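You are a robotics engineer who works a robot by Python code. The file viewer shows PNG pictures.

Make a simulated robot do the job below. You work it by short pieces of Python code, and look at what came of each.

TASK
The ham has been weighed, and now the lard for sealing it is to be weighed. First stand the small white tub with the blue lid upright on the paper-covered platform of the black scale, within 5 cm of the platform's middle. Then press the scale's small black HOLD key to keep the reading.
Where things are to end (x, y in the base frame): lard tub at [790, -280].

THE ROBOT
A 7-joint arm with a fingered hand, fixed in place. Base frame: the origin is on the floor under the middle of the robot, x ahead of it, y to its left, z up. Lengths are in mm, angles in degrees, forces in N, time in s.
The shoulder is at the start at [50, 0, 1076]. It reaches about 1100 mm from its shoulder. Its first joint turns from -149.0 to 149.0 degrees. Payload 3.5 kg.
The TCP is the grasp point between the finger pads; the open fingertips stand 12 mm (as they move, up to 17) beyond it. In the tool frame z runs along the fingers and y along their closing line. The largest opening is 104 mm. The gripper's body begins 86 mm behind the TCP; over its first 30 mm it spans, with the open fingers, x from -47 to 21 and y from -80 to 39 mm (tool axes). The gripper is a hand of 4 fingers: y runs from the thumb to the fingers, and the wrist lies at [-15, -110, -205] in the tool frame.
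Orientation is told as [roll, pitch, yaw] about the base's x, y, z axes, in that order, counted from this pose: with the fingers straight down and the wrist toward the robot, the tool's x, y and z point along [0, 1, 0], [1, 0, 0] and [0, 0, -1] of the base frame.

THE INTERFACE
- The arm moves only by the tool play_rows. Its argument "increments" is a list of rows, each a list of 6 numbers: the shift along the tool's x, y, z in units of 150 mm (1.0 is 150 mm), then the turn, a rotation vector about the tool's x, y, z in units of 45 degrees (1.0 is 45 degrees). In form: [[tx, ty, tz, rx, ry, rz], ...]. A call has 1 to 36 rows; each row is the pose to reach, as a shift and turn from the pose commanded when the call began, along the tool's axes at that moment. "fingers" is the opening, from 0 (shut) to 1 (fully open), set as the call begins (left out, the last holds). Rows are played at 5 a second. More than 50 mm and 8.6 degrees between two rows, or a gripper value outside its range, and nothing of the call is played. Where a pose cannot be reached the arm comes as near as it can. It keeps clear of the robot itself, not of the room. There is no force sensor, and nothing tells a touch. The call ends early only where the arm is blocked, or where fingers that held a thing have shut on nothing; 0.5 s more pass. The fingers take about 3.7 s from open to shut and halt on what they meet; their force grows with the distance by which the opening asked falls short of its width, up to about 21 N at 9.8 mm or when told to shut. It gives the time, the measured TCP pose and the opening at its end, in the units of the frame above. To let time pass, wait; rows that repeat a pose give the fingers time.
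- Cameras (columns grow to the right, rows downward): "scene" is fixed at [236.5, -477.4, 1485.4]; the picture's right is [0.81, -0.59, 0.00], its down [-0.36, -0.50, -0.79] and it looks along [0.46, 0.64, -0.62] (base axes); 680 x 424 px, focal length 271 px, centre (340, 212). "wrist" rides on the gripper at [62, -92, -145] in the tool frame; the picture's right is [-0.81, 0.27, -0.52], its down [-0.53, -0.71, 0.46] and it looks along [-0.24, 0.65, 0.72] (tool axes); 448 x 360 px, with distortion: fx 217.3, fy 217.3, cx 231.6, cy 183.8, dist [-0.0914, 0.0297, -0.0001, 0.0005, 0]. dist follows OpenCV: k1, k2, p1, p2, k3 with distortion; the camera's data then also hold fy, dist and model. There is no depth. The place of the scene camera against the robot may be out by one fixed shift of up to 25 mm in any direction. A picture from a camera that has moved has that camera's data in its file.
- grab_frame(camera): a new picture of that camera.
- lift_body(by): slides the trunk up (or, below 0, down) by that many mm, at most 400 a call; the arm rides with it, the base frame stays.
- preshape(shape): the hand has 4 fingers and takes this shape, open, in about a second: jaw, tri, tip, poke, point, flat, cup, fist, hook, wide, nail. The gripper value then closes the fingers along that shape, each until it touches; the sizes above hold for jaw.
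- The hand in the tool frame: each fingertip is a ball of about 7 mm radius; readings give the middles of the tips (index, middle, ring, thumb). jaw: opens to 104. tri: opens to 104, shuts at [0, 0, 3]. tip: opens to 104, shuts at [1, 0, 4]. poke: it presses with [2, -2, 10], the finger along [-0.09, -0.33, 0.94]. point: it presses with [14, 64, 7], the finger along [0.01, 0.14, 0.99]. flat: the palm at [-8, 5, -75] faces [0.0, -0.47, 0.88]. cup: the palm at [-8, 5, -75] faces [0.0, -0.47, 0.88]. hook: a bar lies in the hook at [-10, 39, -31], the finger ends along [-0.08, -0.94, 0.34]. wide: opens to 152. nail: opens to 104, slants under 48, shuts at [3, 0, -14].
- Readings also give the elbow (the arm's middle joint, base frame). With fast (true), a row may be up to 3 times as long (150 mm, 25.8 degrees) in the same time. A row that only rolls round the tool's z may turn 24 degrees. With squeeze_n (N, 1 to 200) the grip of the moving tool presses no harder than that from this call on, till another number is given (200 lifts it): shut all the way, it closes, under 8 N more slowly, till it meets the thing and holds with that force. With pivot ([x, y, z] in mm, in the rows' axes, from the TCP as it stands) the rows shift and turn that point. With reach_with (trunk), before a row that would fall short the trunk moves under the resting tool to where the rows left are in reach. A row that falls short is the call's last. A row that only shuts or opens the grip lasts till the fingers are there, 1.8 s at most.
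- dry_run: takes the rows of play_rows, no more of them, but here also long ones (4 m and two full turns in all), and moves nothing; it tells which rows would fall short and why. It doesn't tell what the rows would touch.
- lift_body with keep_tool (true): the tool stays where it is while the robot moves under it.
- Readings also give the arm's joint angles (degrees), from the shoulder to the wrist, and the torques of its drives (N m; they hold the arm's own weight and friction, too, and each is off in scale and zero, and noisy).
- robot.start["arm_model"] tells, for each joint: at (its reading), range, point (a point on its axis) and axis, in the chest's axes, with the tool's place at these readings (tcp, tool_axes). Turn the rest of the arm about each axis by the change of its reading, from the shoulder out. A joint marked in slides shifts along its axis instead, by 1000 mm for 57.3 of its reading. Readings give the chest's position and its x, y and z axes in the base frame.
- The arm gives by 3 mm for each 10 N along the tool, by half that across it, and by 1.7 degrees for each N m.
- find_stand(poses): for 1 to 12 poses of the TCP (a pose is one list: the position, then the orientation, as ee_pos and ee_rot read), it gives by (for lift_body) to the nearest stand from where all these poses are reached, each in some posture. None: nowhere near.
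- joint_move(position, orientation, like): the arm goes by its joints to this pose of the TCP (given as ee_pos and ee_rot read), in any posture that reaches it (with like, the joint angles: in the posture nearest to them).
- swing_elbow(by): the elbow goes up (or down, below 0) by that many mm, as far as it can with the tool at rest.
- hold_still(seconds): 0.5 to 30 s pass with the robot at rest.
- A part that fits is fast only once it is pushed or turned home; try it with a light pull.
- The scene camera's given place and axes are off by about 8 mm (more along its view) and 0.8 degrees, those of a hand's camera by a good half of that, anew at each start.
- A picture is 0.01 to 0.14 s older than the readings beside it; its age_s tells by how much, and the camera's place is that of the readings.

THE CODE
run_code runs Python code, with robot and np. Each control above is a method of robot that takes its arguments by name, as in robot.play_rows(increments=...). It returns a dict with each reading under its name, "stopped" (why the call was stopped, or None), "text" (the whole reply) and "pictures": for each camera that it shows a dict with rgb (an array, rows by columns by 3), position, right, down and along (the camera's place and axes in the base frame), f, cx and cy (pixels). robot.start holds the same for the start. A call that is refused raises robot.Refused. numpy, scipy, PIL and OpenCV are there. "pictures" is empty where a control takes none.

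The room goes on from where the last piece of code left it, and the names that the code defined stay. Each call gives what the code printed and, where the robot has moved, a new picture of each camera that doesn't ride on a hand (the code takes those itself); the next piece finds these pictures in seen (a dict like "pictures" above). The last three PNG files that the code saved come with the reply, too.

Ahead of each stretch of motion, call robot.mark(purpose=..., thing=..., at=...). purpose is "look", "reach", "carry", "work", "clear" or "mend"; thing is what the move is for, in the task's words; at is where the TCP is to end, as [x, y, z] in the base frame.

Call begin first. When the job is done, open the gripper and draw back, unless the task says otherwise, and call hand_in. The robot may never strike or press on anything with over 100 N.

Request:
begin()

```text
The code runs in /workdir/runs/start0.
time_s: 0.0
ee_pos: [586.6, 114.3, 1143.1]
ee_rot: [0.0, 0.1, 0.1]
grip_width: 103.5
shape: jaw
fingertips: [[6.5, 58.1, 2.6], [-10.7, 59.6, 4.1], [-28.3, 59.0, -0.3], [0.1, -59.6, 2.0]]
joint angles: [-13.1, 121.8, 3.3, 3.3, -7.8, -85.6, 11.1]
joint torques: [-1.47, 13.81, 21.22, 12.1, -0.09, 0.73, 0.08]
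elbow: [389.3, 80.0, 1295.1]
trunk travel left (down, up): [-561.0, 149.0]
chest position: [0.1, 0.2, 1075.6]
chest axes: [[1.0, -0.0002, 0.0005], [0.0002, 1.0, -0.0006], [-0.0005, 0.0006, 1.0]]
at 0 s; pictures: scene
```

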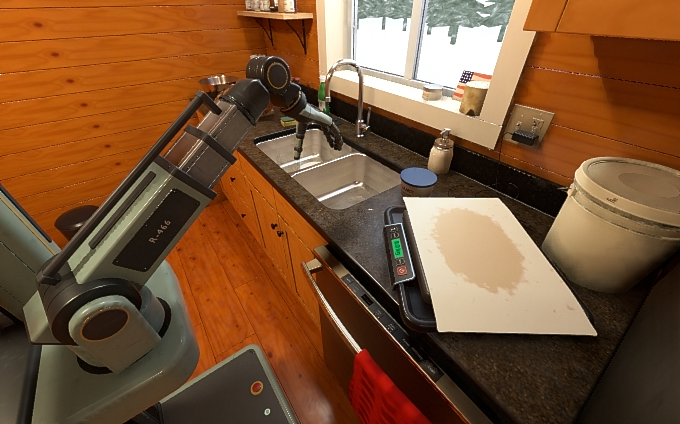

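```python
from PIL import Image
import cv2
s=robot.start
for k,v in s.items():
    if k!='pictures': print(k,v)
p=s['pictures']['scene']
print({k:v for k,v in p.items() if k!='rgb'})
im=Image.fromarray(p['rgb'])
im.crop((360,140,620,350)).resize((1300,1050),Image.BICUBIC).save('a.png')
w=robot.grab_frame(camera='wrist')
pw=w['pictures']['wrist']
print({k:v for k,v in pw.items() if k!='rgb'})
Image.fromarray(pw['rgb']).resize((1344,1080),Image.BICUBIC).save('b.png')
```

```text
stopped None
text time_s: 0.0
ee_pos: [586.6, 114.3, 1143.1]
ee_rot: [0.0, 0.1, 0.1]
grip_width: 103.5
shape: jaw
fingertips: [[6.5, 58.1, 2.6], [-10.7, 59.6, 4.1], [-28.3, 59.0, -0.3], [0.1, -59.6, 2.0]]
joint angles: [-13.1, 121.8, 3.3, 3.3, -7.8, -85.6, 11.1]
joint torques: [-1.47, 13.81, 21.22, 12.1, -0.09, 0.73, 0.08]
elbow: [389.3, 80.0, 1295.1]
trunk travel left (down, up): [-561.0, 149.0]
chest position: [0.1, 0.2, 1075.6]
chest axes: [[1.0, -0.0002, 0.0005], [0.0002, 1.0, -0.0006], [-0.0005, 0.0006, 1.0]]
time_s 0.0
ee_pos [586.6, 114.3, 1143.1]
ee_rot [0.0, 0.1, 0.1]
grip_width 103.5
shape jaw
fingertips [[6.5, 58.1, 2.6], [-10.7, 59.6, 4.1], [-28.3, 59.0, -0.3], [0.1, -59.6, 2.0]]
joint angles [-13.1, 121.8, 3.3, 3.3, -7.8, -85.6, 11.1]
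joint torques [-1.47, 13.81, 21.22, 12.1, -0.09, 0.73, 0.08]
elbow [389.3, 80.0, 1295.1]
trunk travel left (down, up) [-561.0, 149.0]
chest position [0.1, 0.2, 1075.6]
chest axes [[1.0, -0.0002, 0.0005], [0.0002, 1.0, -0.0006], [-0.0005, 0.0006, 1.0]]
arm_model {'at': [-13.07, 121.82, 3.33, 3.33, -7.85, -85.58, 11.12], 'range': [[-147.0, 147.0], [38.0, 138.0], [0.0, 14.0], [0.0, 14.0], [-164.0, 164.0], [-115.0, 115.0], [-172.0, 172.0]], 'point': [[50.5, -0.5, -129.4], [50.5, -0.6, 0.6], [330.4, 64.3, 178.8], [395.1, 79.3, 219.9], [395.1, 79.3, 219.9], [477.9, 98.5, 272.6], [517.0, 98.5, 220.7]], 'axis': [[-0.0005, 0.0006, -1.0], [0.2262, -0.9741, -0.0006], [0.828, 0.1919, 0.5269], [0.828, 0.1919, 0.5269], [0.828, 0.1919, 0.5269], [0.1541, -0.9813, 0.1154], [0.6015, 0.0005, -0.7989]], 'slides': [False, False, True, True, False, False, False], 'tcp': [588.3, 113.6, 67.3], 'tool_axes': [[0.0001, 1.0, 0.0007], [1.0, -0.0001, -0.0005], [-0.0005, 0.0007, -1.0]]}
{'position': array([ 236.5, -477.4, 1485.4]), 'right': array([ 0.8077, -0.5896,  0.    ]), 'down': array([-0.3629, -0.4972, -0.7881]), 'along': array([ 0.4646,  0.6365, -0.6156]), 'f': 271.4, 'cx': 340.0, 'cy': 212.0, 'age_s': 0.097}
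{'position': array([ 495.2,  177.6, 1285.6]), 'right': array([ 0.2747, -0.8104,  0.5174]), 'down': array([-0.7141, -0.5323, -0.4546]), 'along': array([ 0.6439, -0.2446, -0.7249]), 'f': 217.3, 'cx': 231.6, 'cy': 183.8, 'fy': 217.3, 'dist': array([-0.0914,  0.0297, -0.0001,  0.0005,  0.    ]), 'model': 'radial', 'age_s': 0.031}
at 0 s; pictures: a.png, b.png
```

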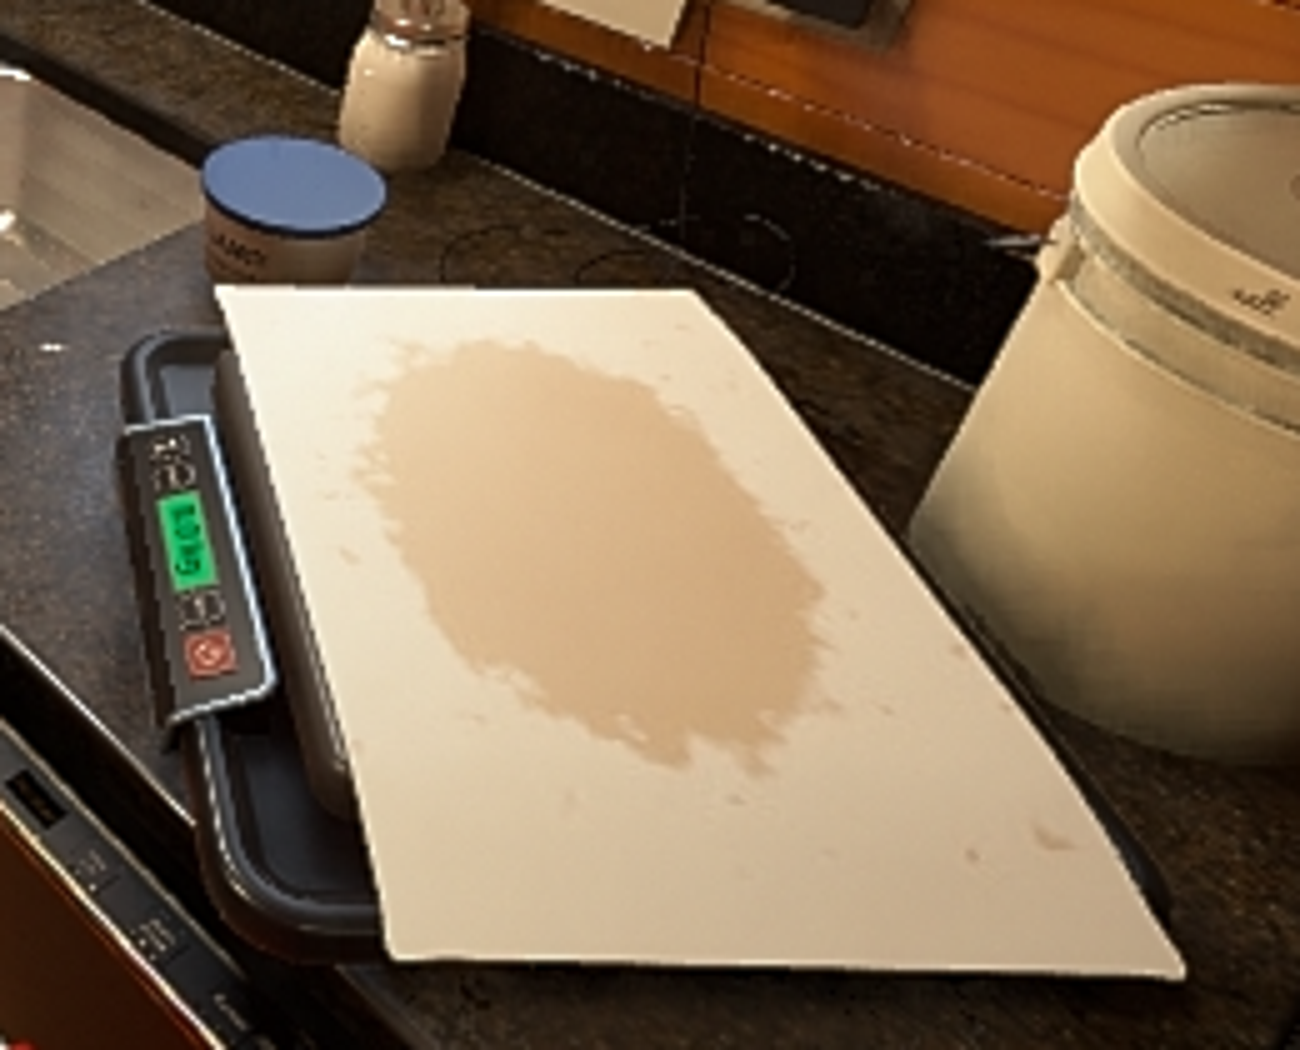

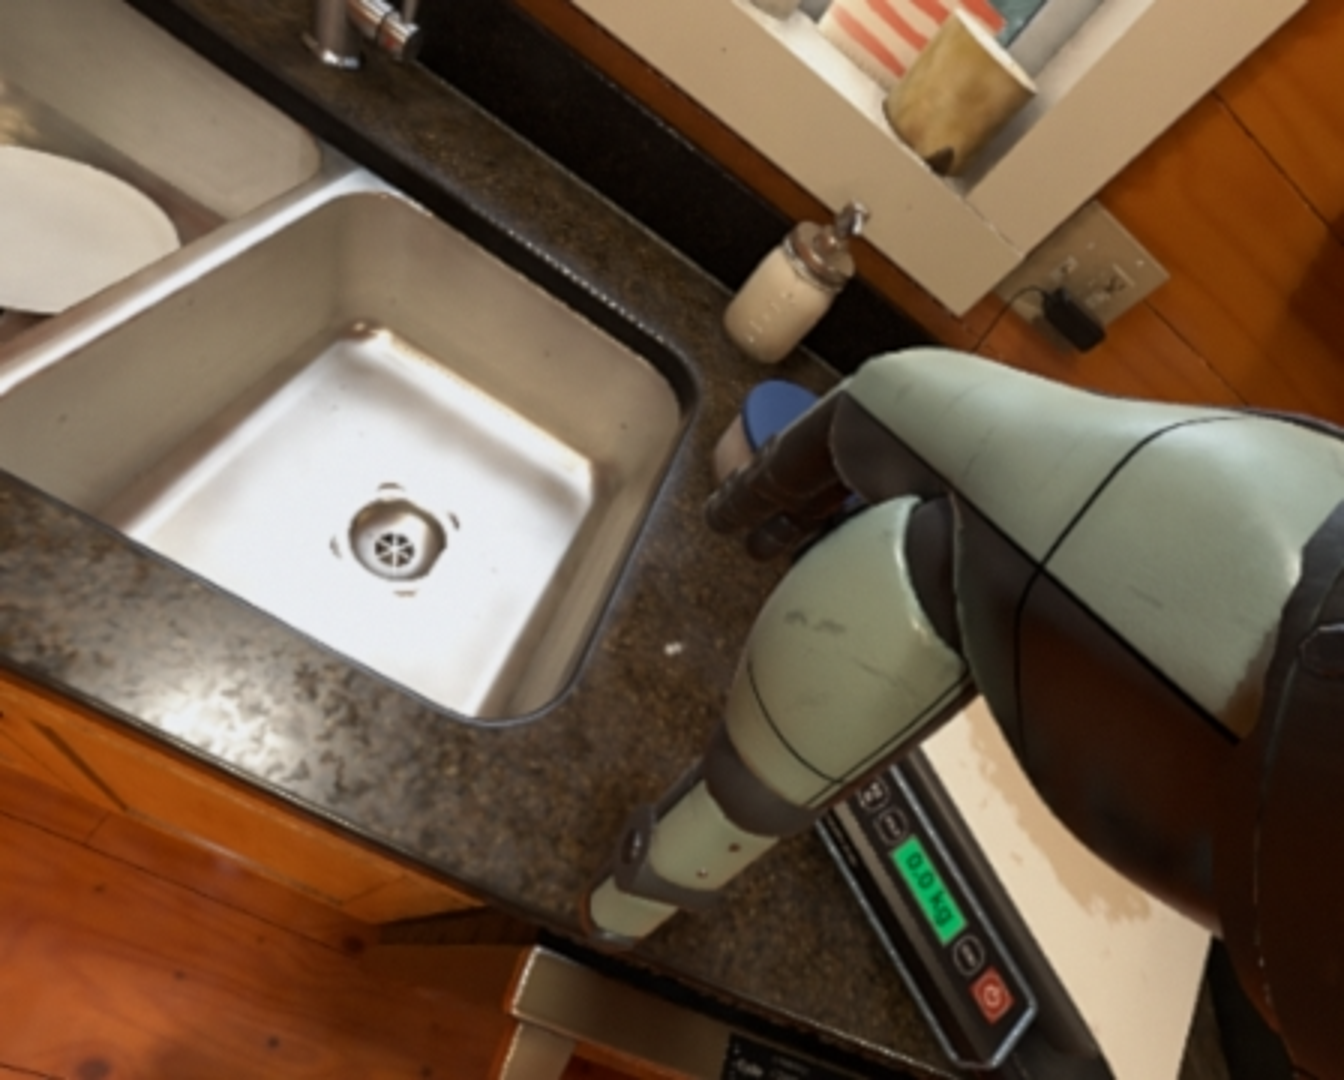

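```python
def ray(p,u,v):
    if 'dist' in p:
        K=np.array([[p['f'],0,p['cx']],[0,p['fy'],p['cy']],[0,0,1]])
        x,y=cv2.undistortPointsIter(np.array([[[u,v]]],float),K,np.array(p['dist']),None,None,(cv2.TERM_CRITERIA_COUNT|cv2.TERM_CRITERIA_EPS,100,1e-9))[0,0]
    else:
        x,y=(u-p['cx'])/p['f'],(v-p['cy'])/p['f']
    d=p['right']*x+p['down']*y+p['along']
    return np.array(p['position'],float),d/np.linalg.norm(d)
def atz(p,u,v,z):
    o,d=ray(p,u,v); return o+d*(z-o[2])/d[2]
def proj(p,P):
    q=np.array(P,float)-p['position']
    c=np.stack([q@p['right'],q@p['down'],q@p['along']],-1)
    if 'dist' in p:
        K=np.array([[p['f'],0,p['cx']],[0,p['fy'],p['cy']],[0,0,1]])
        return cv2.projectPoints(c.reshape(-1,3),np.zeros(3),np.zeros(3),K,np.array(p['dist']))[0].reshape(c.shape[:-1]+(2,))
    return np.stack([p['cx']+p['f']*c[...,0]/c[...,2],p['cy']+p['f']*c[...,1]/c[...,2]],-1)
def tri(obs):
    A=np.zeros((3,3));b=np.zeros(3);rs=[]
    for p,u,v in obs:
        o,d=ray(p,u,v);M=np.eye(3)-np.outer(d,d);A+=M;b+=M@o;rs.append((o,M))
    P=np.linalg.solve(A,b)
    return P.round(1),[round(float(np.linalg.norm(M@(P-o))),1) for o,M in rs]
def crop(p,box,sc,name,gamma=1.0,grid=10):
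    a=p['rgb'] if isinstance(p,dict) else p
    a=(255*(a/255.)**gamma).astype(np.uint8)
    im=Image.fromarray(a).crop(box); im=im.resize((im.width*sc,im.height*sc),Image.BICUBIC)
    a=np.array(im)
    if grid:
      for u in range((box[0]//grid+1)*grid,box[2],grid):
        x=int((u-box[0]+.5)*sc); cv2.line(a,(x,0),(x,8),(0,255,255),1); cv2.putText(a,str(u),(x-12,22),0,0.4,(0,255,255),1)
      for v in range((box[1]//grid+1)*grid,box[3],grid):
        y=int((v-box[1]+.5)*sc); cv2.line(a,(0,y),(8,y),(0,255,255),1); cv2.putText(a,str(v),(10,y+4),0,0.4,(0,255,255),1)
    Image.fromarray(a).save(name)
    return a
S0=p; W0=pw
crop(S0,(375,160,455,290),10,'a.png',0.8)
crop(W0,(260,240,360,360),10,'b.png',0.8)
crop(W0,(220,110,300,190),10,'c.png',0.8)
```

```text
at 0 s; pictures: a.png, b.png, c.png
```

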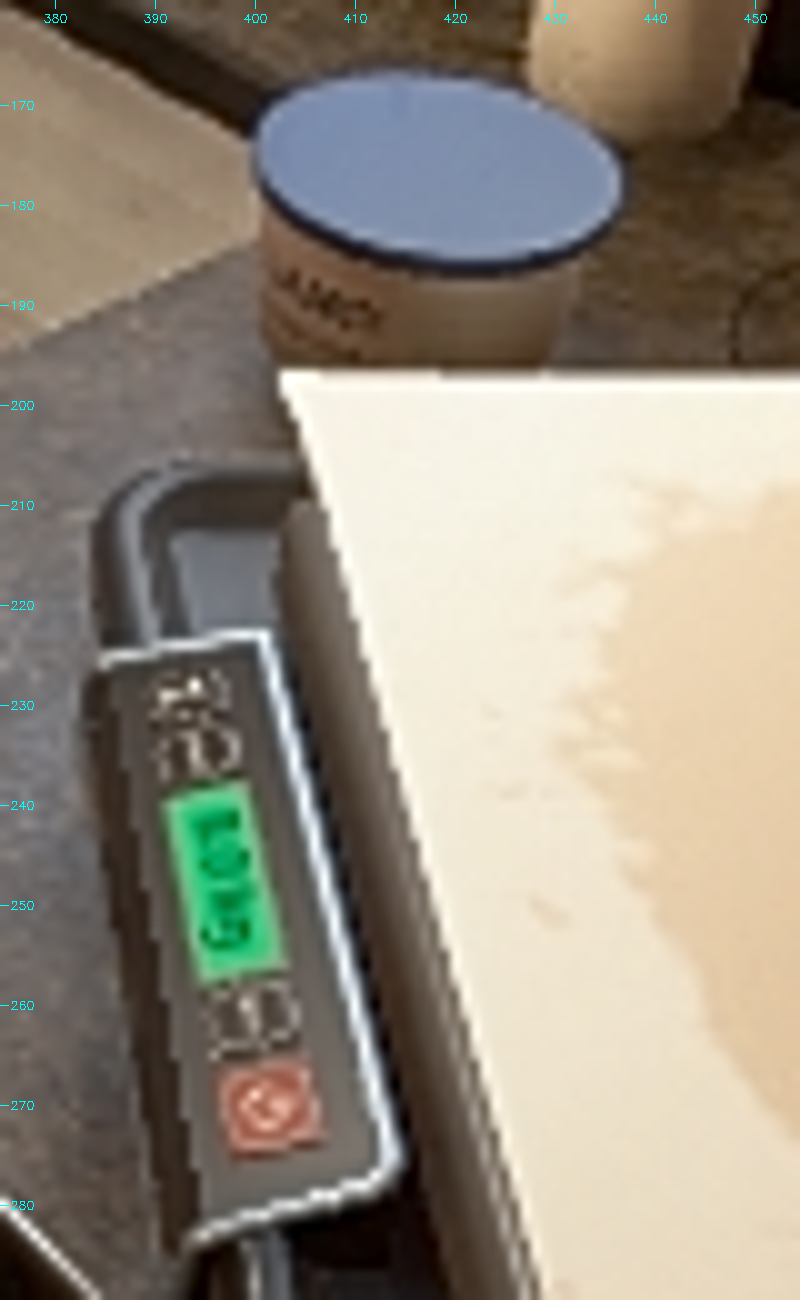

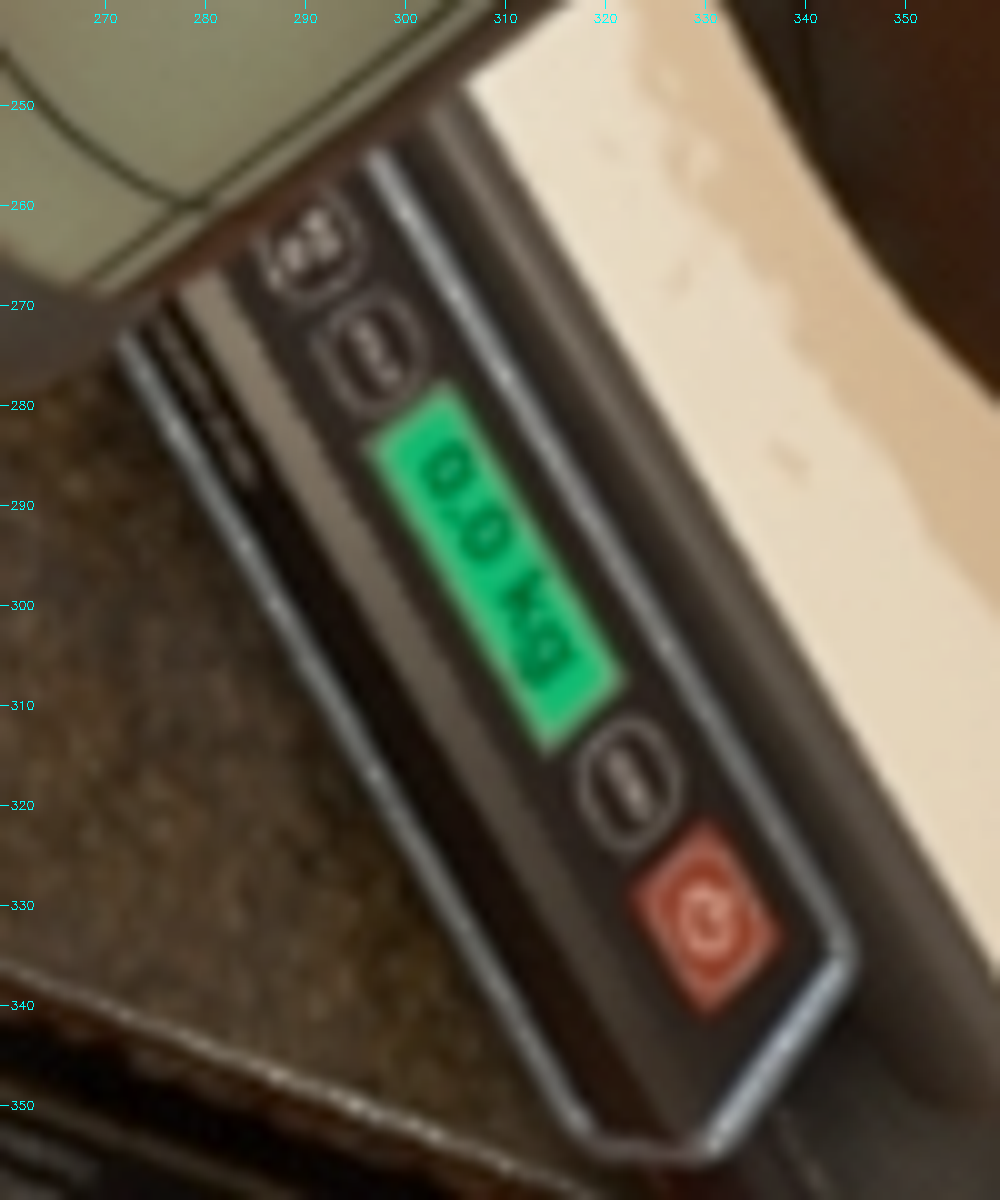

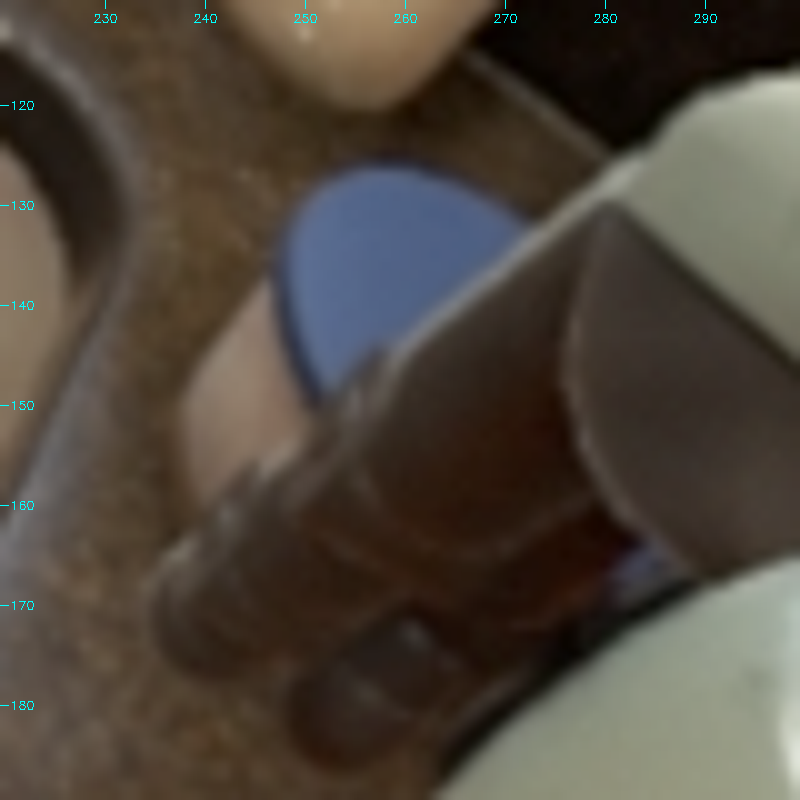

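```python
prs={'power':((401.2,270.1),(330.1,331.2)),'k3':((399.7,261.3),(322.3,318)),'k2':((394.5,234.5),(296.6,274.7)),'k1':((393.5,228.8),(290.3,264.3)),
'd_fl':((390.6,239.3),(296.2,283.8)),'d_bl':((398.8,237.8),(304.1,277.8)),'d_br':((403.2,256.2),(321.8,307.5)),'d_fr':((394.6,257.6),(314.3,314.6)),
'speck':((370,209),(224,216))}
for k,(a,b) in prs.items(): print(k,tri([(S0,*a),(W0,*b)]))
from scipy.optimize import least_squares
lidS=[(400.3,174),(402,170),(407,167.4),(415,166.4),(424,167.7),(431,171),(435.5,175),(436.6,178.5),(434.5,182.3),(429,184.7),(422,185.5),(413,184.3),(406,181.3),(401.8,177.8)]
lidW=[(252,149),(249.5,143),(248.2,137),(249.5,131),(253,127.2),(258,125.9),(264,126.8),(269,129),(272,131)]
def res(x):
    r=[]
    for p,L in((S0,lidS),(W0,lidW)):
        for u,v in L: r.append(np.linalg.norm(atz(p,u,v,x[2])[:2]-x[:2])-x[3])
    return r
f=least_squares(res,[850,50,980,45]);print(f.x,np.round(f.fun,1))
for z in (940,960,970,980,1000):
    c=np.array([atz(S0,u,v,z) for u,v in[(402.5,196.7),(498.5,197.5),(596.8,335),(437.5,331.3)]])
    print(z,c.round(0).tolist(),c.mean(0))
```

```text
power (array([ 602.3, -218.8,  974. ]), [4.4, 4.4])
k3 (array([ 619.2, -197.1,  973.7]), [4.9, 4.9])
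k2 (array([ 675.2, -121.5,  974.7]), [6.7, 6.7])
k1 (array([ 689.2, -103.1,  974.5]), [7.3, 7.3])
d_fl (array([ 658.3, -125.5,  970.6]), [5.4, 5.4])
d_bl (array([ 674.8, -138.9,  976.8]), [5.6, 5.6])
d_br (array([ 636.5, -191.9,  976.3]), [5.0, 5.0])
d_fr (array([ 619.9, -178.9,  970.3]), [5.3, 5.3])
speck (array([735. ,  45.8, 931.7]), [7.8, 7.8])
[ 927.29903864   24.94086868 1005.23422225   61.91366922] [ -8.2  -1.1   5.8  12.1  14.6  11.7   9.6   7.2   3.7  -0.9  -4.4  -8.2
 -11.4 -11.3  18.2  15.1  11.5   4.3  -2.9  -9.8 -15.6 -19.  -20.8]
940 [[877.0, 27.0, 940.0], [1145.0, -174.0, 940.0], [833.0, -560.0, 940.0], [574.0, -361.0, 940.0]] [ 857.47021837 -266.74612712  940.        ]
960 [[854.0, 9.0, 960.0], [1112.0, -185.0, 960.0], [811.0, -557.0, 960.0], [562.0, -365.0, 960.0]] [ 834.69903324 -274.47087493  960.        ]
970 [[842.0, -0.0, 970.0], [1095.0, -191.0, 970.0], [800.0, -555.0, 970.0], [555.0, -367.0, 970.0]] [ 823.31344068 -278.33324884  970.        ]
980 [[830.0, -10.0, 980.0], [1079.0, -197.0, 980.0], [789.0, -554.0, 980.0], [549.0, -369.0, 980.0]] [ 811.92784812 -282.19562275  980.        ]
1000 [[807.0, -28.0, 1000.0], [1045.0, -208.0, 1000.0], [768.0, -551.0, 1000.0], [537.0, -373.0, 1000.0]] [ 789.15666299 -289.92037056 1000.        ]
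at 0 s; pictures: none, as the robot has not moved
```

```python
def circ(P):
    P=np.array(P)[:,:2]
    f=least_squares(lambda x:np.linalg.norm(P-x[:2],axis=1)-x[2],[*P.mean(0),40]);return f.x.round(1),round(float(np.std(f.fun)),2)
for z in (970,980,990,1000,1010,1020):
    print(z,circ([atz(S0,u,v,z) for u,v in lidS]),circ([atz(W0,u,v,z) for u,v in lidW]))
from scipy.spatial.transform import Rotation as Rot
R0=np.array([[0,1,0],[1,0,0],[0,0,-1.]]).T
def Rof(rpy): return Rot.from_euler('xyz',rpy,degrees=True).as_matrix()@R0
def rpyof(R): return Rot.from_matrix(R@R0.T).as_euler('xyz',degrees=True)
tips=np.array(s['ee_pos'])+np.array(s['fingertips'])@Rof(s['ee_rot']).T
print(proj(S0,tips),proj(W0,tips))
def over(p,box,sc,name,pts,gamma=0.8,rad=None):
    a=crop(p,box,sc,name,gamma)
    for P in pts:
        u,v=proj(p,P)
        r=2 if rad is None else int(rad*p['f']/((np.array(P)-p['position'])@p['along'])*sc)
        cv2.circle(a,(int((u-box[0]+.5)*sc),int((v-box[1]+.5)*sc)),r,(255,0,255),1)
    Image.fromarray(a).save(name)
over(S0,(270,90,380,180),10,'a.png',tips,rad=7)
over(W0,(170,140,290,330),6,'b.png',tips,rad=7)
```

```text
970 (array([991.1,  62.4,  67.7]), 1.54) (array([957.6,   7.3,  70.1]), 0.28)
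980 (array([976.5,  51.9,  66.4]), 1.51) (array([942.9,  12.7,  67.9]), 0.27)
990 (array([961.8,  41.5,  65. ]), 1.48) (array([928.3,  18.1,  65.7]), 0.26)
1000 (array([947.2,  31. ,  63.7]), 1.45) (array([913.6,  23.5,  63.5]), 0.26)
1010 (array([932.6,  20.5,  62.4]), 1.42) (array([899. ,  28.9,  61.3]), 0.25)
1020 (array([917.9,  10. ,  61.1]), 1.39) (array([884.3,  34.3,  59. ]), 0.24)
[[332.00256418 151.77747543]
 [335.89668641 154.27357274]
 [339.36698386 155.15705886]
 [297.14796784 163.8503878 ]] [[243.58607661 173.15300341]
 [256.53716174 182.02651586]
 [272.36655398 189.60299446]
 [209.53781853 299.18207442]]
at 0 s; pictures: a.png, b.png
```

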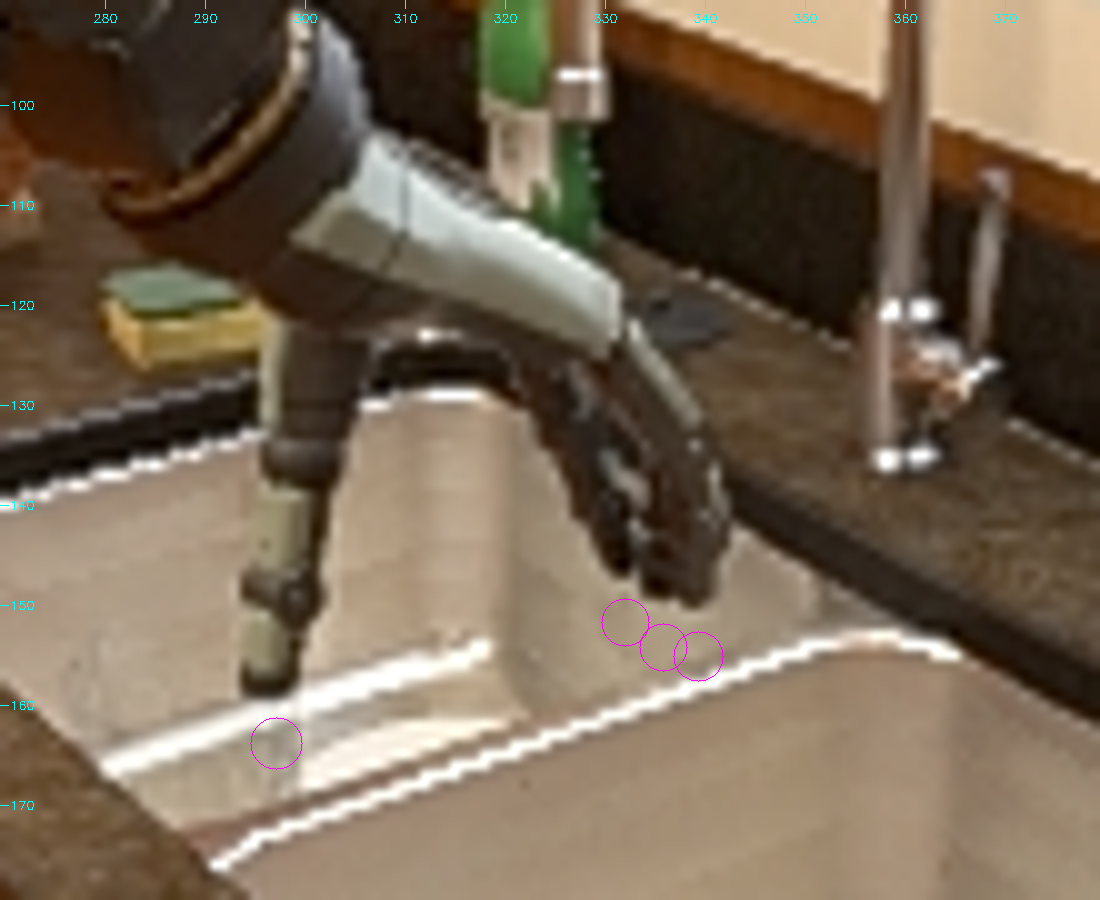

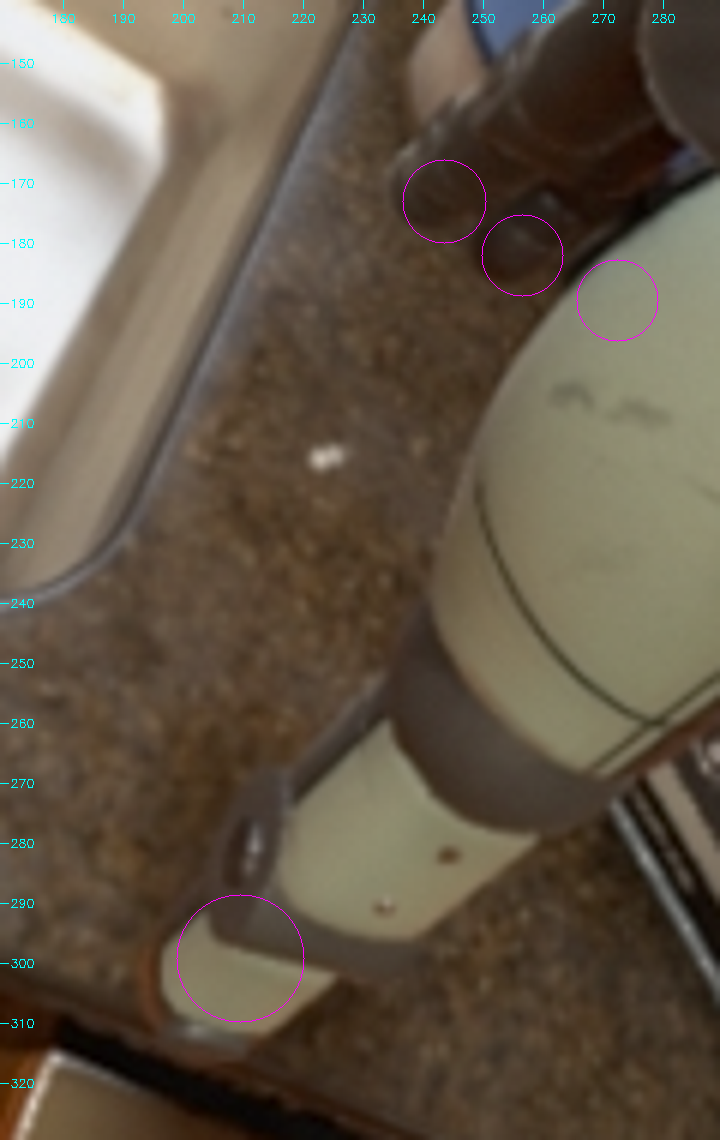

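```python
def avg(cam,n=8):
    ps=[robot.grab_frame(camera=cam) for i in range(n)]
    p=dict(ps[-1]['pictures'][cam]); p['rgb']=np.mean([q['pictures'][cam]['rgb'] for q in ps],0).round().astype(np.uint8)
    print(ps[-1].get('time_s'))
    return p
S0=avg('scene',4);W0=avg('wrist',4)
crop(S0,(420,60,570,180),8,'a.png',0.8)
crop(W0,(235,0,400,130),8,'b.png',0.8)
crop(S0,(390,155,450,205),20,'c.png',0.8,grid=5)
```

```text
None
None
at 0 s; pictures: a.png, b.png, c.png
```

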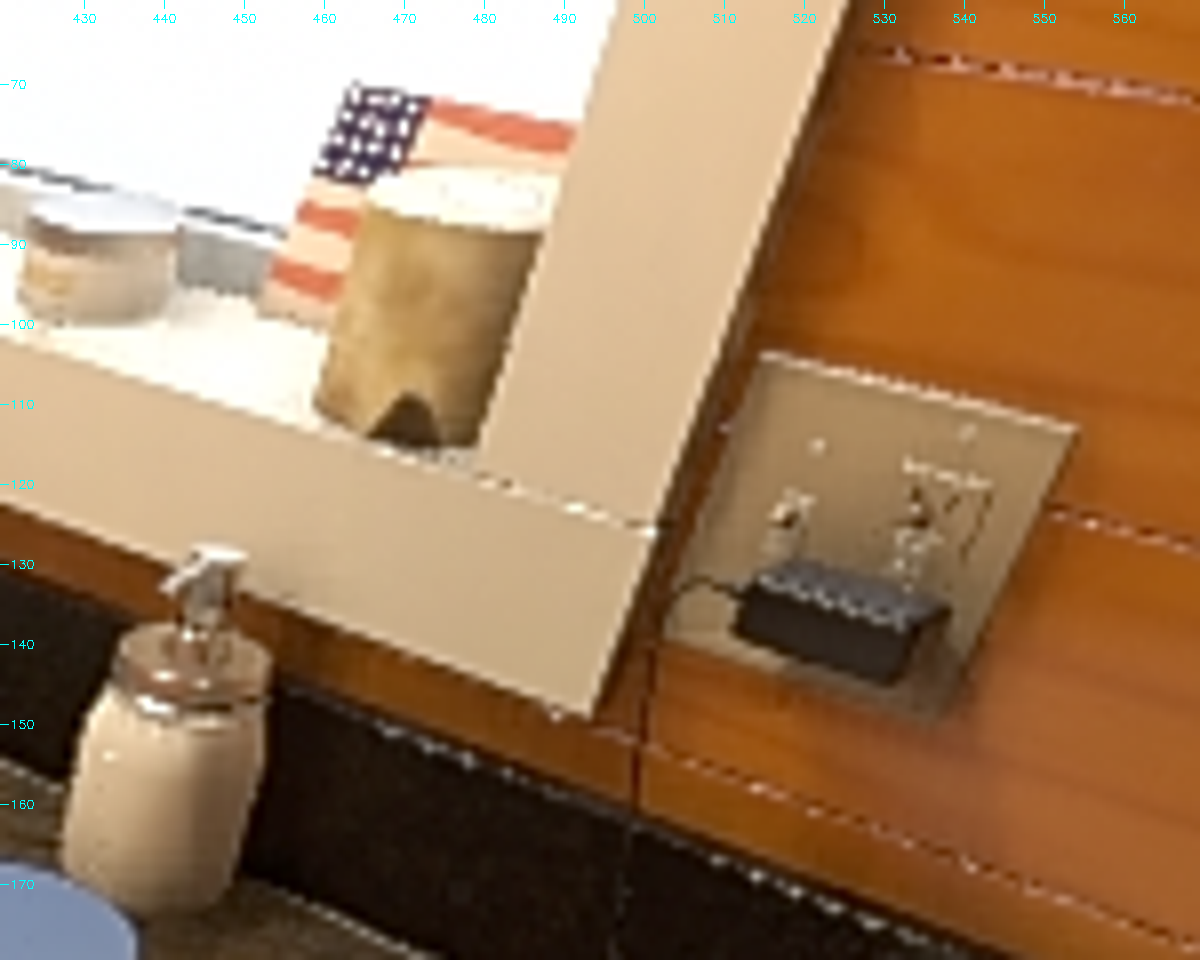

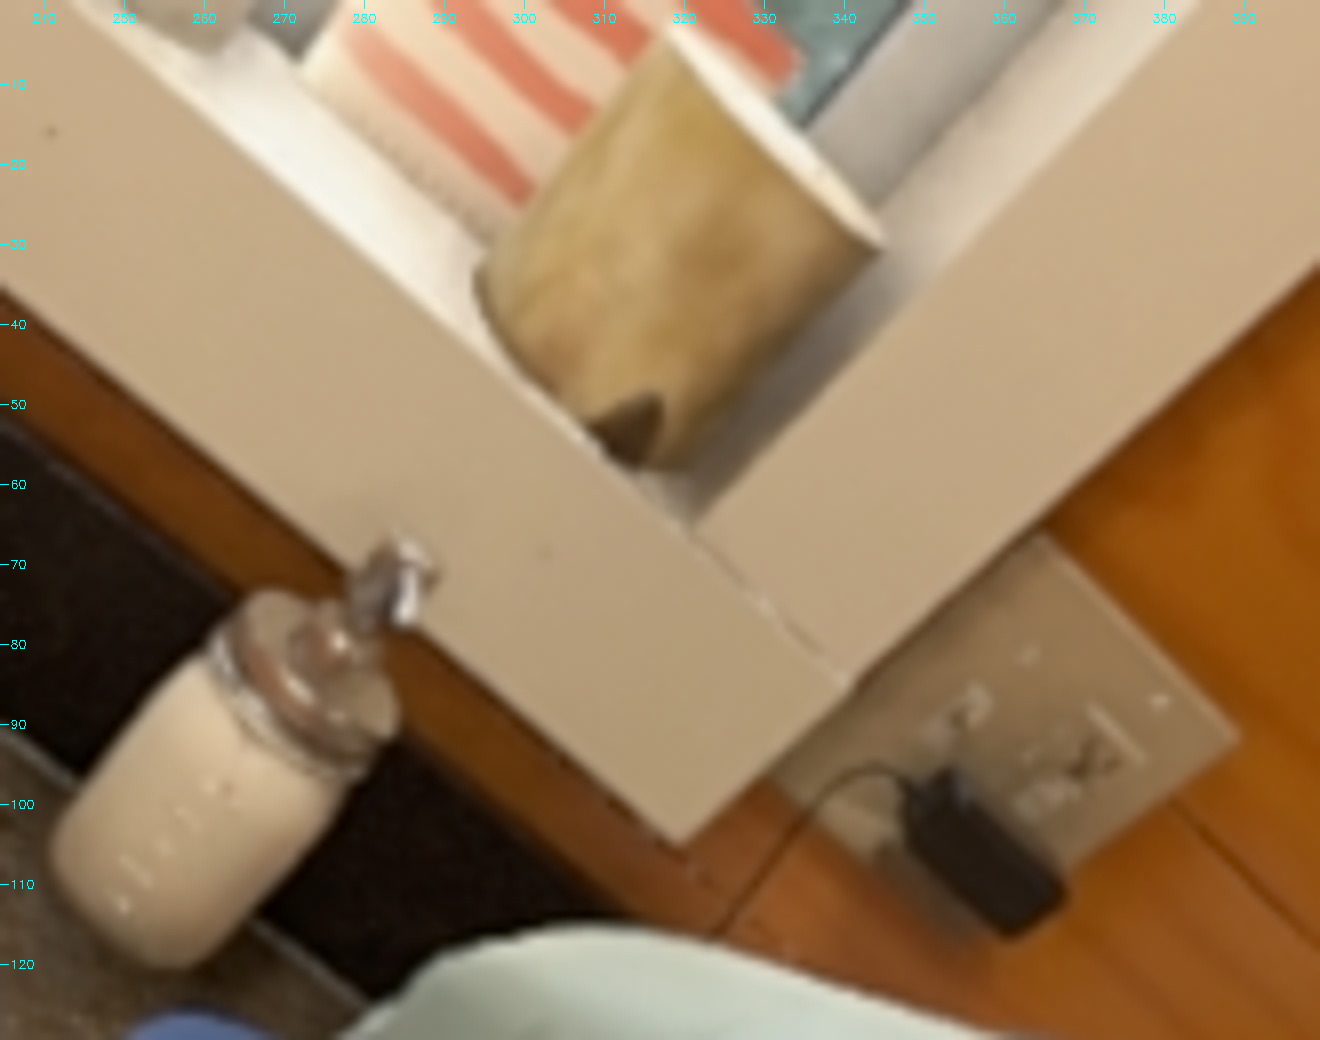

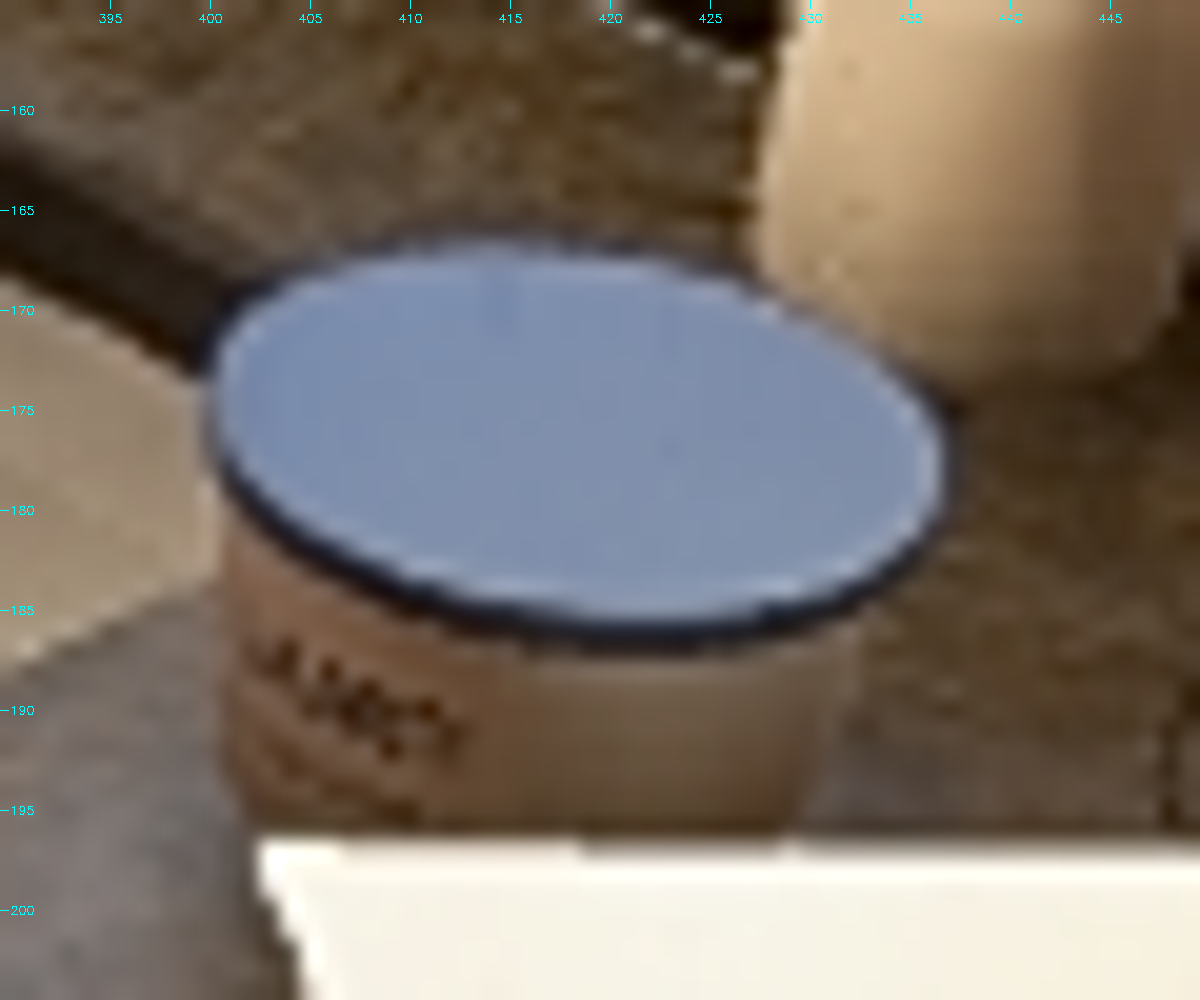

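```python
lidS=[(400.3,174),(402,170.2),(407,167.6),(415,166.6),(424,167.9),(431,171),(435.5,175),(436.6,178.2),(434.3,182),(429,184.4),(422,185.3),(413,184.1),(406,181.3),(401.8,177.6)]
views={'S0':S0,'W0':W0}
obs={k:{'S0':a,'W0':b} for k,(a,b) in prs.items()}
obs['wc']={'S0':(493,149),'W0':(319.2,105.2)}
obs['wi']={'S0':(478.3,118.2),'W0':(320.6,66)}
obs['otr']={'S0':(554,113),'W0':(389.5,91.6)}
obs['otl']={'S0':(514.6,103.7),'W0':(364.3,66)}
obs['scr1']={'S0':(521.6,115),'W0':(363.2,81.5)}
obs['scr2']={'S0':(540.3,113.5),'W0':(379.5,87)}
obs['notch']={'S0':(470.8,108.4),'W0':(316.6,48.8)}
known=[('S0',tips[3],(296.4,156.6),0.7),('S0',tips[0],(331.7,144.8),0.7),('S0',tips[1],(335.5,147.2),0.7),('S0',tips[2],(338.7,148),0.7),
('W0',tips[0],(241.6,170.6),1.0),('W0',tips[1],(254.8,179.8),1.0)]
circles={'lid':{'init':[910,20,1000,60],'S0':lidS,'W0':lidW}}
def corr(p,x):
    q=dict(p);A=np.stack([p['right'],p['down'],p['along']],1)
    c=x[6:12] if 'dist' in p else x[:6]
    q['position']=p['position']+A@c[:3]
    A=A@Rot.from_rotvec(np.radians(c[3:])).as_matrix()
    q['right'],q['down'],q['along']=A.T
    return q
def BA(show=True):
    global X,PT,CI
    names=list(obs);cn=list(circles)
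    x0=np.concatenate([np.zeros(12)]+[tri([(views[v],*uv) for v,uv in obs[n].items()])[0] for n in names]+[circles[c]['init'] for c in cn])
    def res(x,lab=False):
        V={k:corr(p,x) for k,p in views.items()}
        r=[('prior',x[:12]/np.array([13,13,15,.5,.5,.5,2.5,2.5,3.5,.3,.3,.3]))]
        for i,n in enumerate(names):
            for v,uv in obs[n].items(): r.append((n+v,(proj(V[v],x[12+3*i:15+3*i])-uv)/0.45))
        for v,P,uv,sg in known: r.append(('known'+v,(proj(V[v],P)-uv)/sg))
        o=12+3*len(names)
        for j,c in enumerate(cn):
            cc=x[o+4*j:o+4*j+4]
            for v,L in circles[c].items():
                if v=='init':continue
                rr=[]
                for uv in L:
                    P=atz(V[v],*uv,cc[2]);d=P[:2]-cc[:2];n_=np.linalg.norm(d);d/=n_
                    Q=np.array([*(cc[:2]+d*cc[3]),cc[2]]);a=proj(V[v],Q);t=proj(V[v],Q+[-d[1],d[0],0])-a;t/=np.linalg.norm(t)
                    e=np.array(uv)-a;rr.append((e[0]*t[1]-e[1]*t[0])/0.7)
                r.append((c+v,np.array(rr)))
        return r if lab else np.concatenate([b for a,b in r])
    f=least_squares(res,x0);X=f.x
    sd=np.sqrt(np.diag(np.linalg.inv(f.jac.T@f.jac)))
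    PT={n:X[12+3*i:15+3*i] for i,n in enumerate(names)};o=12+3*len(names)
    CI={c:X[o+4*j:o+4*j+4] for j,c in enumerate(cn)}
    print('cam',X[:12].round(2),sd[:12].round(2),'cost',f.cost)
    for i,n in enumerate(names): print(n,PT[n].round(1),sd[12+3*i:15+3*i].round(1))
    for j,c in enumerate(cn): print(c,CI[c].round(1),sd[o+4*j:o+4*j+4].round(1))
    for a,b in res(X,True):
        if np.abs(b).max()>2: print('big',a,b.round(1))
BA()
Sc=corr(S0,X);Wc=corr(W0,X)
for z in (960,970,980,990):
    c=np.array([atz(Sc,u,v,z) for u,v in[(402.5,196.7),(498.5,197.5),(596.8,335),(437.5,331.3)]])
    print(z,c.round(0).tolist(),c.mean(0))
print(tri([(Sc,446.5,129),(Wc,285.5,71)]))
```

```text
cam [ 4.78 10.81 -2.36 -0.71 -0.28 -0.02  1.84  1.69  2.68 -0.05  0.07  0.17] [5.01 4.65 9.35 0.32 0.35 0.26 1.09 1.11 2.51 0.25 0.25 0.25] cost 7.374188747691612
power [ 600.9 -231.1  961.5] [2.2 4.2 3.4]
k3 [ 618.1 -209.   960.8] [2.1 3.9 3.4]
k2 [ 675.3 -132.2  960.4] [2.2 3.1 3.2]
k1 [ 689.6 -113.4  959.8] [2.2 2.9 3.2]
d_fl [ 658.5 -136.5  956.5] [2.1 3.2 3.2]
d_bl [ 675.1 -149.8  963.1] [2.2 3.3 3.2]
d_br [ 635.8 -203.7  963.4] [2.2 3.9 3.3]
d_fr [ 618.9 -190.8  957.1] [2.1 3.7 3.3]
speck [738.3  38.8 912.7] [2.6 1.8 3.7]
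wc [1188.3  -86.3 1052.4] [8.2 3.6 3.6]
wi [1188.8   -0.  1136.2] [8.  3.  2.9]
otr [1204.4 -206.9 1208.4] [8.1 4.7 3. ]
otl [1202.   -93.4 1207.4] [8.  3.7 2.8]
scr1 [1201.4 -126.8 1180.3] [8.  4.  2.9]
scr2 [1202.7 -174.2 1198.6] [8.1 4.4 3. ]
notch [1194.    40.7 1159.1] [8.1 2.9 2.8]
lid [935.   16.9 985.1  62.2] [4.8 2.2 3.3 1. ]
960 [[826.0, -18.0, 960.0], [1076.0, -206.0, 960.0], [793.0, -567.0, 960.0], [548.0, -380.0, 960.0]] [ 810.81275701 -292.58863253  960.        ]
970 [[815.0, -27.0, 970.0], [1060.0, -211.0, 970.0], [782.0, -565.0, 970.0], [542.0, -382.0, 970.0]] [ 799.71037724 -296.34126264  970.        ]
980 [[803.0, -36.0, 980.0], [1043.0, -217.0, 980.0], [771.0, -564.0, 980.0], [536.0, -384.0, 980.0]] [ 788.60799748 -300.09389276  980.        ]
990 [[792.0, -45.0, 990.0], [1027.0, -222.0, 990.0], [761.0, -562.0, 990.0], [530.0, -386.0, 990.0]] [ 777.50561771 -303.84652287  990.        ]
(array([1131. ,   76.3, 1083.9]), [2.6, 2.6])
at 0 s; pictures: none, as the robot has not moved
```

```python
from scipy.interpolate import CubicSpline
from scipy.spatial.transform import Slerp
cmdP=np.array(s['ee_pos'],float);cmdR=Rof(s['ee_rot'])
def bez(C,t):
    C=[np.array(c,float) for c in C]
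    while len(C)>1: C=[a*(1-t)+b*t for a,b in zip(C,C[1:])]
    return C[0]
def plan(P,R=None,via=(),n=None,step=30,astep=6):
    R=cmdR if R is None else R
    C=[cmdP,*via,P]
    ts=np.linspace(0,1,200);pts=np.array([bez(C,t) for t in ts]);L=np.r_[0,np.cumsum(np.linalg.norm(np.diff(pts,axis=0),axis=1))]
    rv=Rot.from_matrix(cmdR.T@R).as_rotvec(degrees=True)
    if n is None: n=int(max(2,np.ceil(L[-1]*1.57/step),np.ceil(np.linalg.norm(rv)*1.57/astep)))
    rows=[]
    for i in range(1,n+1):
        u=.5-.5*np.cos(np.pi*i/n)
        Q=bez(C,np.interp(u*L[-1],L,ts)) if L[-1]>1e-6 else np.array(P,float)
        rows.append([*(cmdR.T@(Q-cmdP)/150),*(rv*u/45)])
    return [[float(a) for a in r] for r in rows]
def go(P,R=None,via=(),n=None,step=40,astep=7,**kw):
    global cmdP,cmdR,last
    rows=plan(P,R,via,n,step,astep)
    last=robot.play_rows(increments=rows,**kw)
    cmdP=np.array(P,float);cmdR=cmdR if R is None else R
    print(last['text'])
    return last
tgt=[922,24,1045]
print(robot.dry_run(increments=plan(tgt,Rof([0,0,0]),via=[[850,40,1140]],step=45))['text'])
print(robot.find_stand(poses=[[935,22,955,0,0,0],[935,22,1060,0,0,0],[790,-275,1020,0,0,-15]])['text'])
```

```text
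every row is in reach
fingertips at the last pose, as now bent (base frame): [[981.0, 29.0, 1042.0], [982.0, 12.0, 1041.0], [982.0, -5.0, 1045.0], [864.0, 23.0, 1043.0]]
by: 100.0
at 0 s; pictures: scene
```

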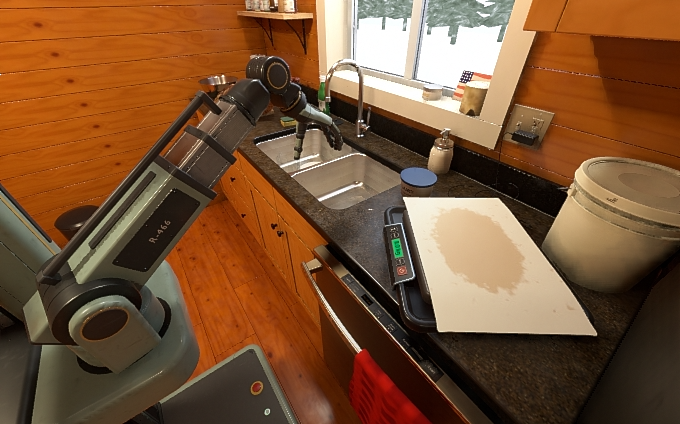

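```python
for ps in [[935,22,955,0,0,0],[935,22,1060,0,0,0],[790,-275,1020,0,0,-15],[790,-275,1020,0,0,0],[675,-132,968,0,0,0],[675,-132,968,0,0,-35],[618,-209,968,0,0,-35],[618,-209,968,0,-20,-35]]:
    print(ps,robot.find_stand(poses=[ps])['text'])
def rowto(P,rpy):
    return [float(a) for a in [*(cmdR.T@(np.array(P)-cmdP)/150),*(Rot.from_matrix(cmdR.T@Rof(rpy)).as_rotvec(degrees=True)/45)]]
print(robot.dry_run(increments=[rowto(tgt,[0,0,0]),rowto([935,22,955],[0,0,0]),rowto([935,22,1060],[0,0,0]),rowto([790,-275,1060],[0,0,-15]),rowto([790,-275,1020],[0,0,-15])])['text'])
```

```text
[935, 22, 955, 0, 0, 0] by: 0.0
[935, 22, 1060, 0, 0, 0] by: 100.0
[790, -275, 1020, 0, 0, -15] by: 100.0
[790, -275, 1020, 0, 0, 0] by: 100.0
[675, -132, 968, 0, 0, 0] by: 0.0
[675, -132, 968, 0, 0, -35] by: 0.0
[618, -209, 968, 0, 0, -35] by: 0.0
[618, -209, 968, 0, -20, -35] by: 0.0
every row is in reach
fingertips at the last pose, as now bent (base frame): [[848.0, -285.0, 1017.0], [845.0, -301.0, 1016.0], [840.0, -318.0, 1020.0], [734.0, -260.0, 1018.0]]
at 0 s; pictures: scene
```

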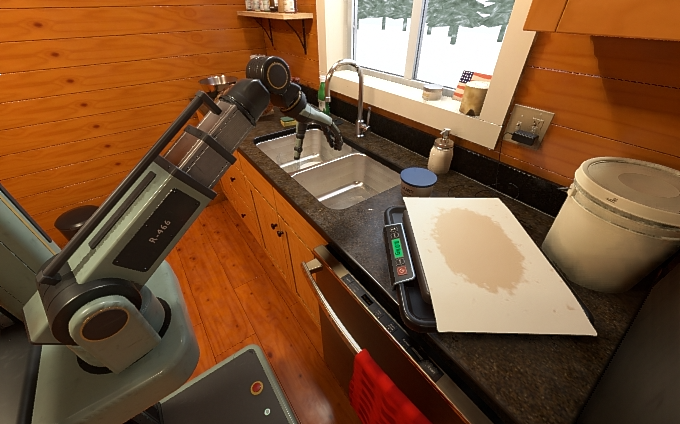

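```python
robot.mark(purpose='reach',thing='small white tub with the blue lid',at=[935,22,955])
r=robot.preshape(shape='wide');print(r['grip_width'],r['fingertips'])
go(tgt,Rof([0,0,0]),via=[[850,40,1140]],step=45)
L1=last
S1=avg('scene',3);W1=avg('wrist',3)
crop(W1,(0,0,448,360),3,'a.png',0.8,grid=20)
def tipsof(r): return np.array(r['ee_pos'])+np.array(r['fingertips'])@Rof(r['ee_rot']).T
over(corr(S1,X),(360,100,470,210),10,'b.png',tipsof(L1),rad=7)
```

```text
147.4 [[6.0, 81.7, -12.9], [-11.2, 79.9, -10.2], [-27.5, 79.2, -12.9], [-0.6, -82.7, -14.3]]
time_s: 4.2
ee_pos: [923.1, 23.2, 1043.6]
ee_rot: [0.0, 0.1, 0.1]
grip_width: 151.4
shape: wide
fingertips: [[6.5, 82.8, -13.4], [-10.9, 82.8, -13.0], [-27.8, 84.3, -17.1], [-0.5, -84.6, -16.1]]
joint angles: [-0.6, 102.9, 11.0, 11.0, -0.4, -65.8, 0.7]
joint torques: [-1.66, 25.13, 8.67, 4.3, 0.06, 0.75, 0.08]
elbow: [714.5, 6.2, 1228.4]
joints allow a turn about the tool's z of: [80.0, -70.0]
trunk travel left (down, up): [-561.0, 149.0]
chest position: [0.6, -0.0, 1075.6]
chest axes: [[1.0, 0.0, 0.0], [0.0, 1.0, -0.0004], [0.0, 0.0004, 1.0]]
None
None
at 4 s; pictures: scene, a.png, b.png
```

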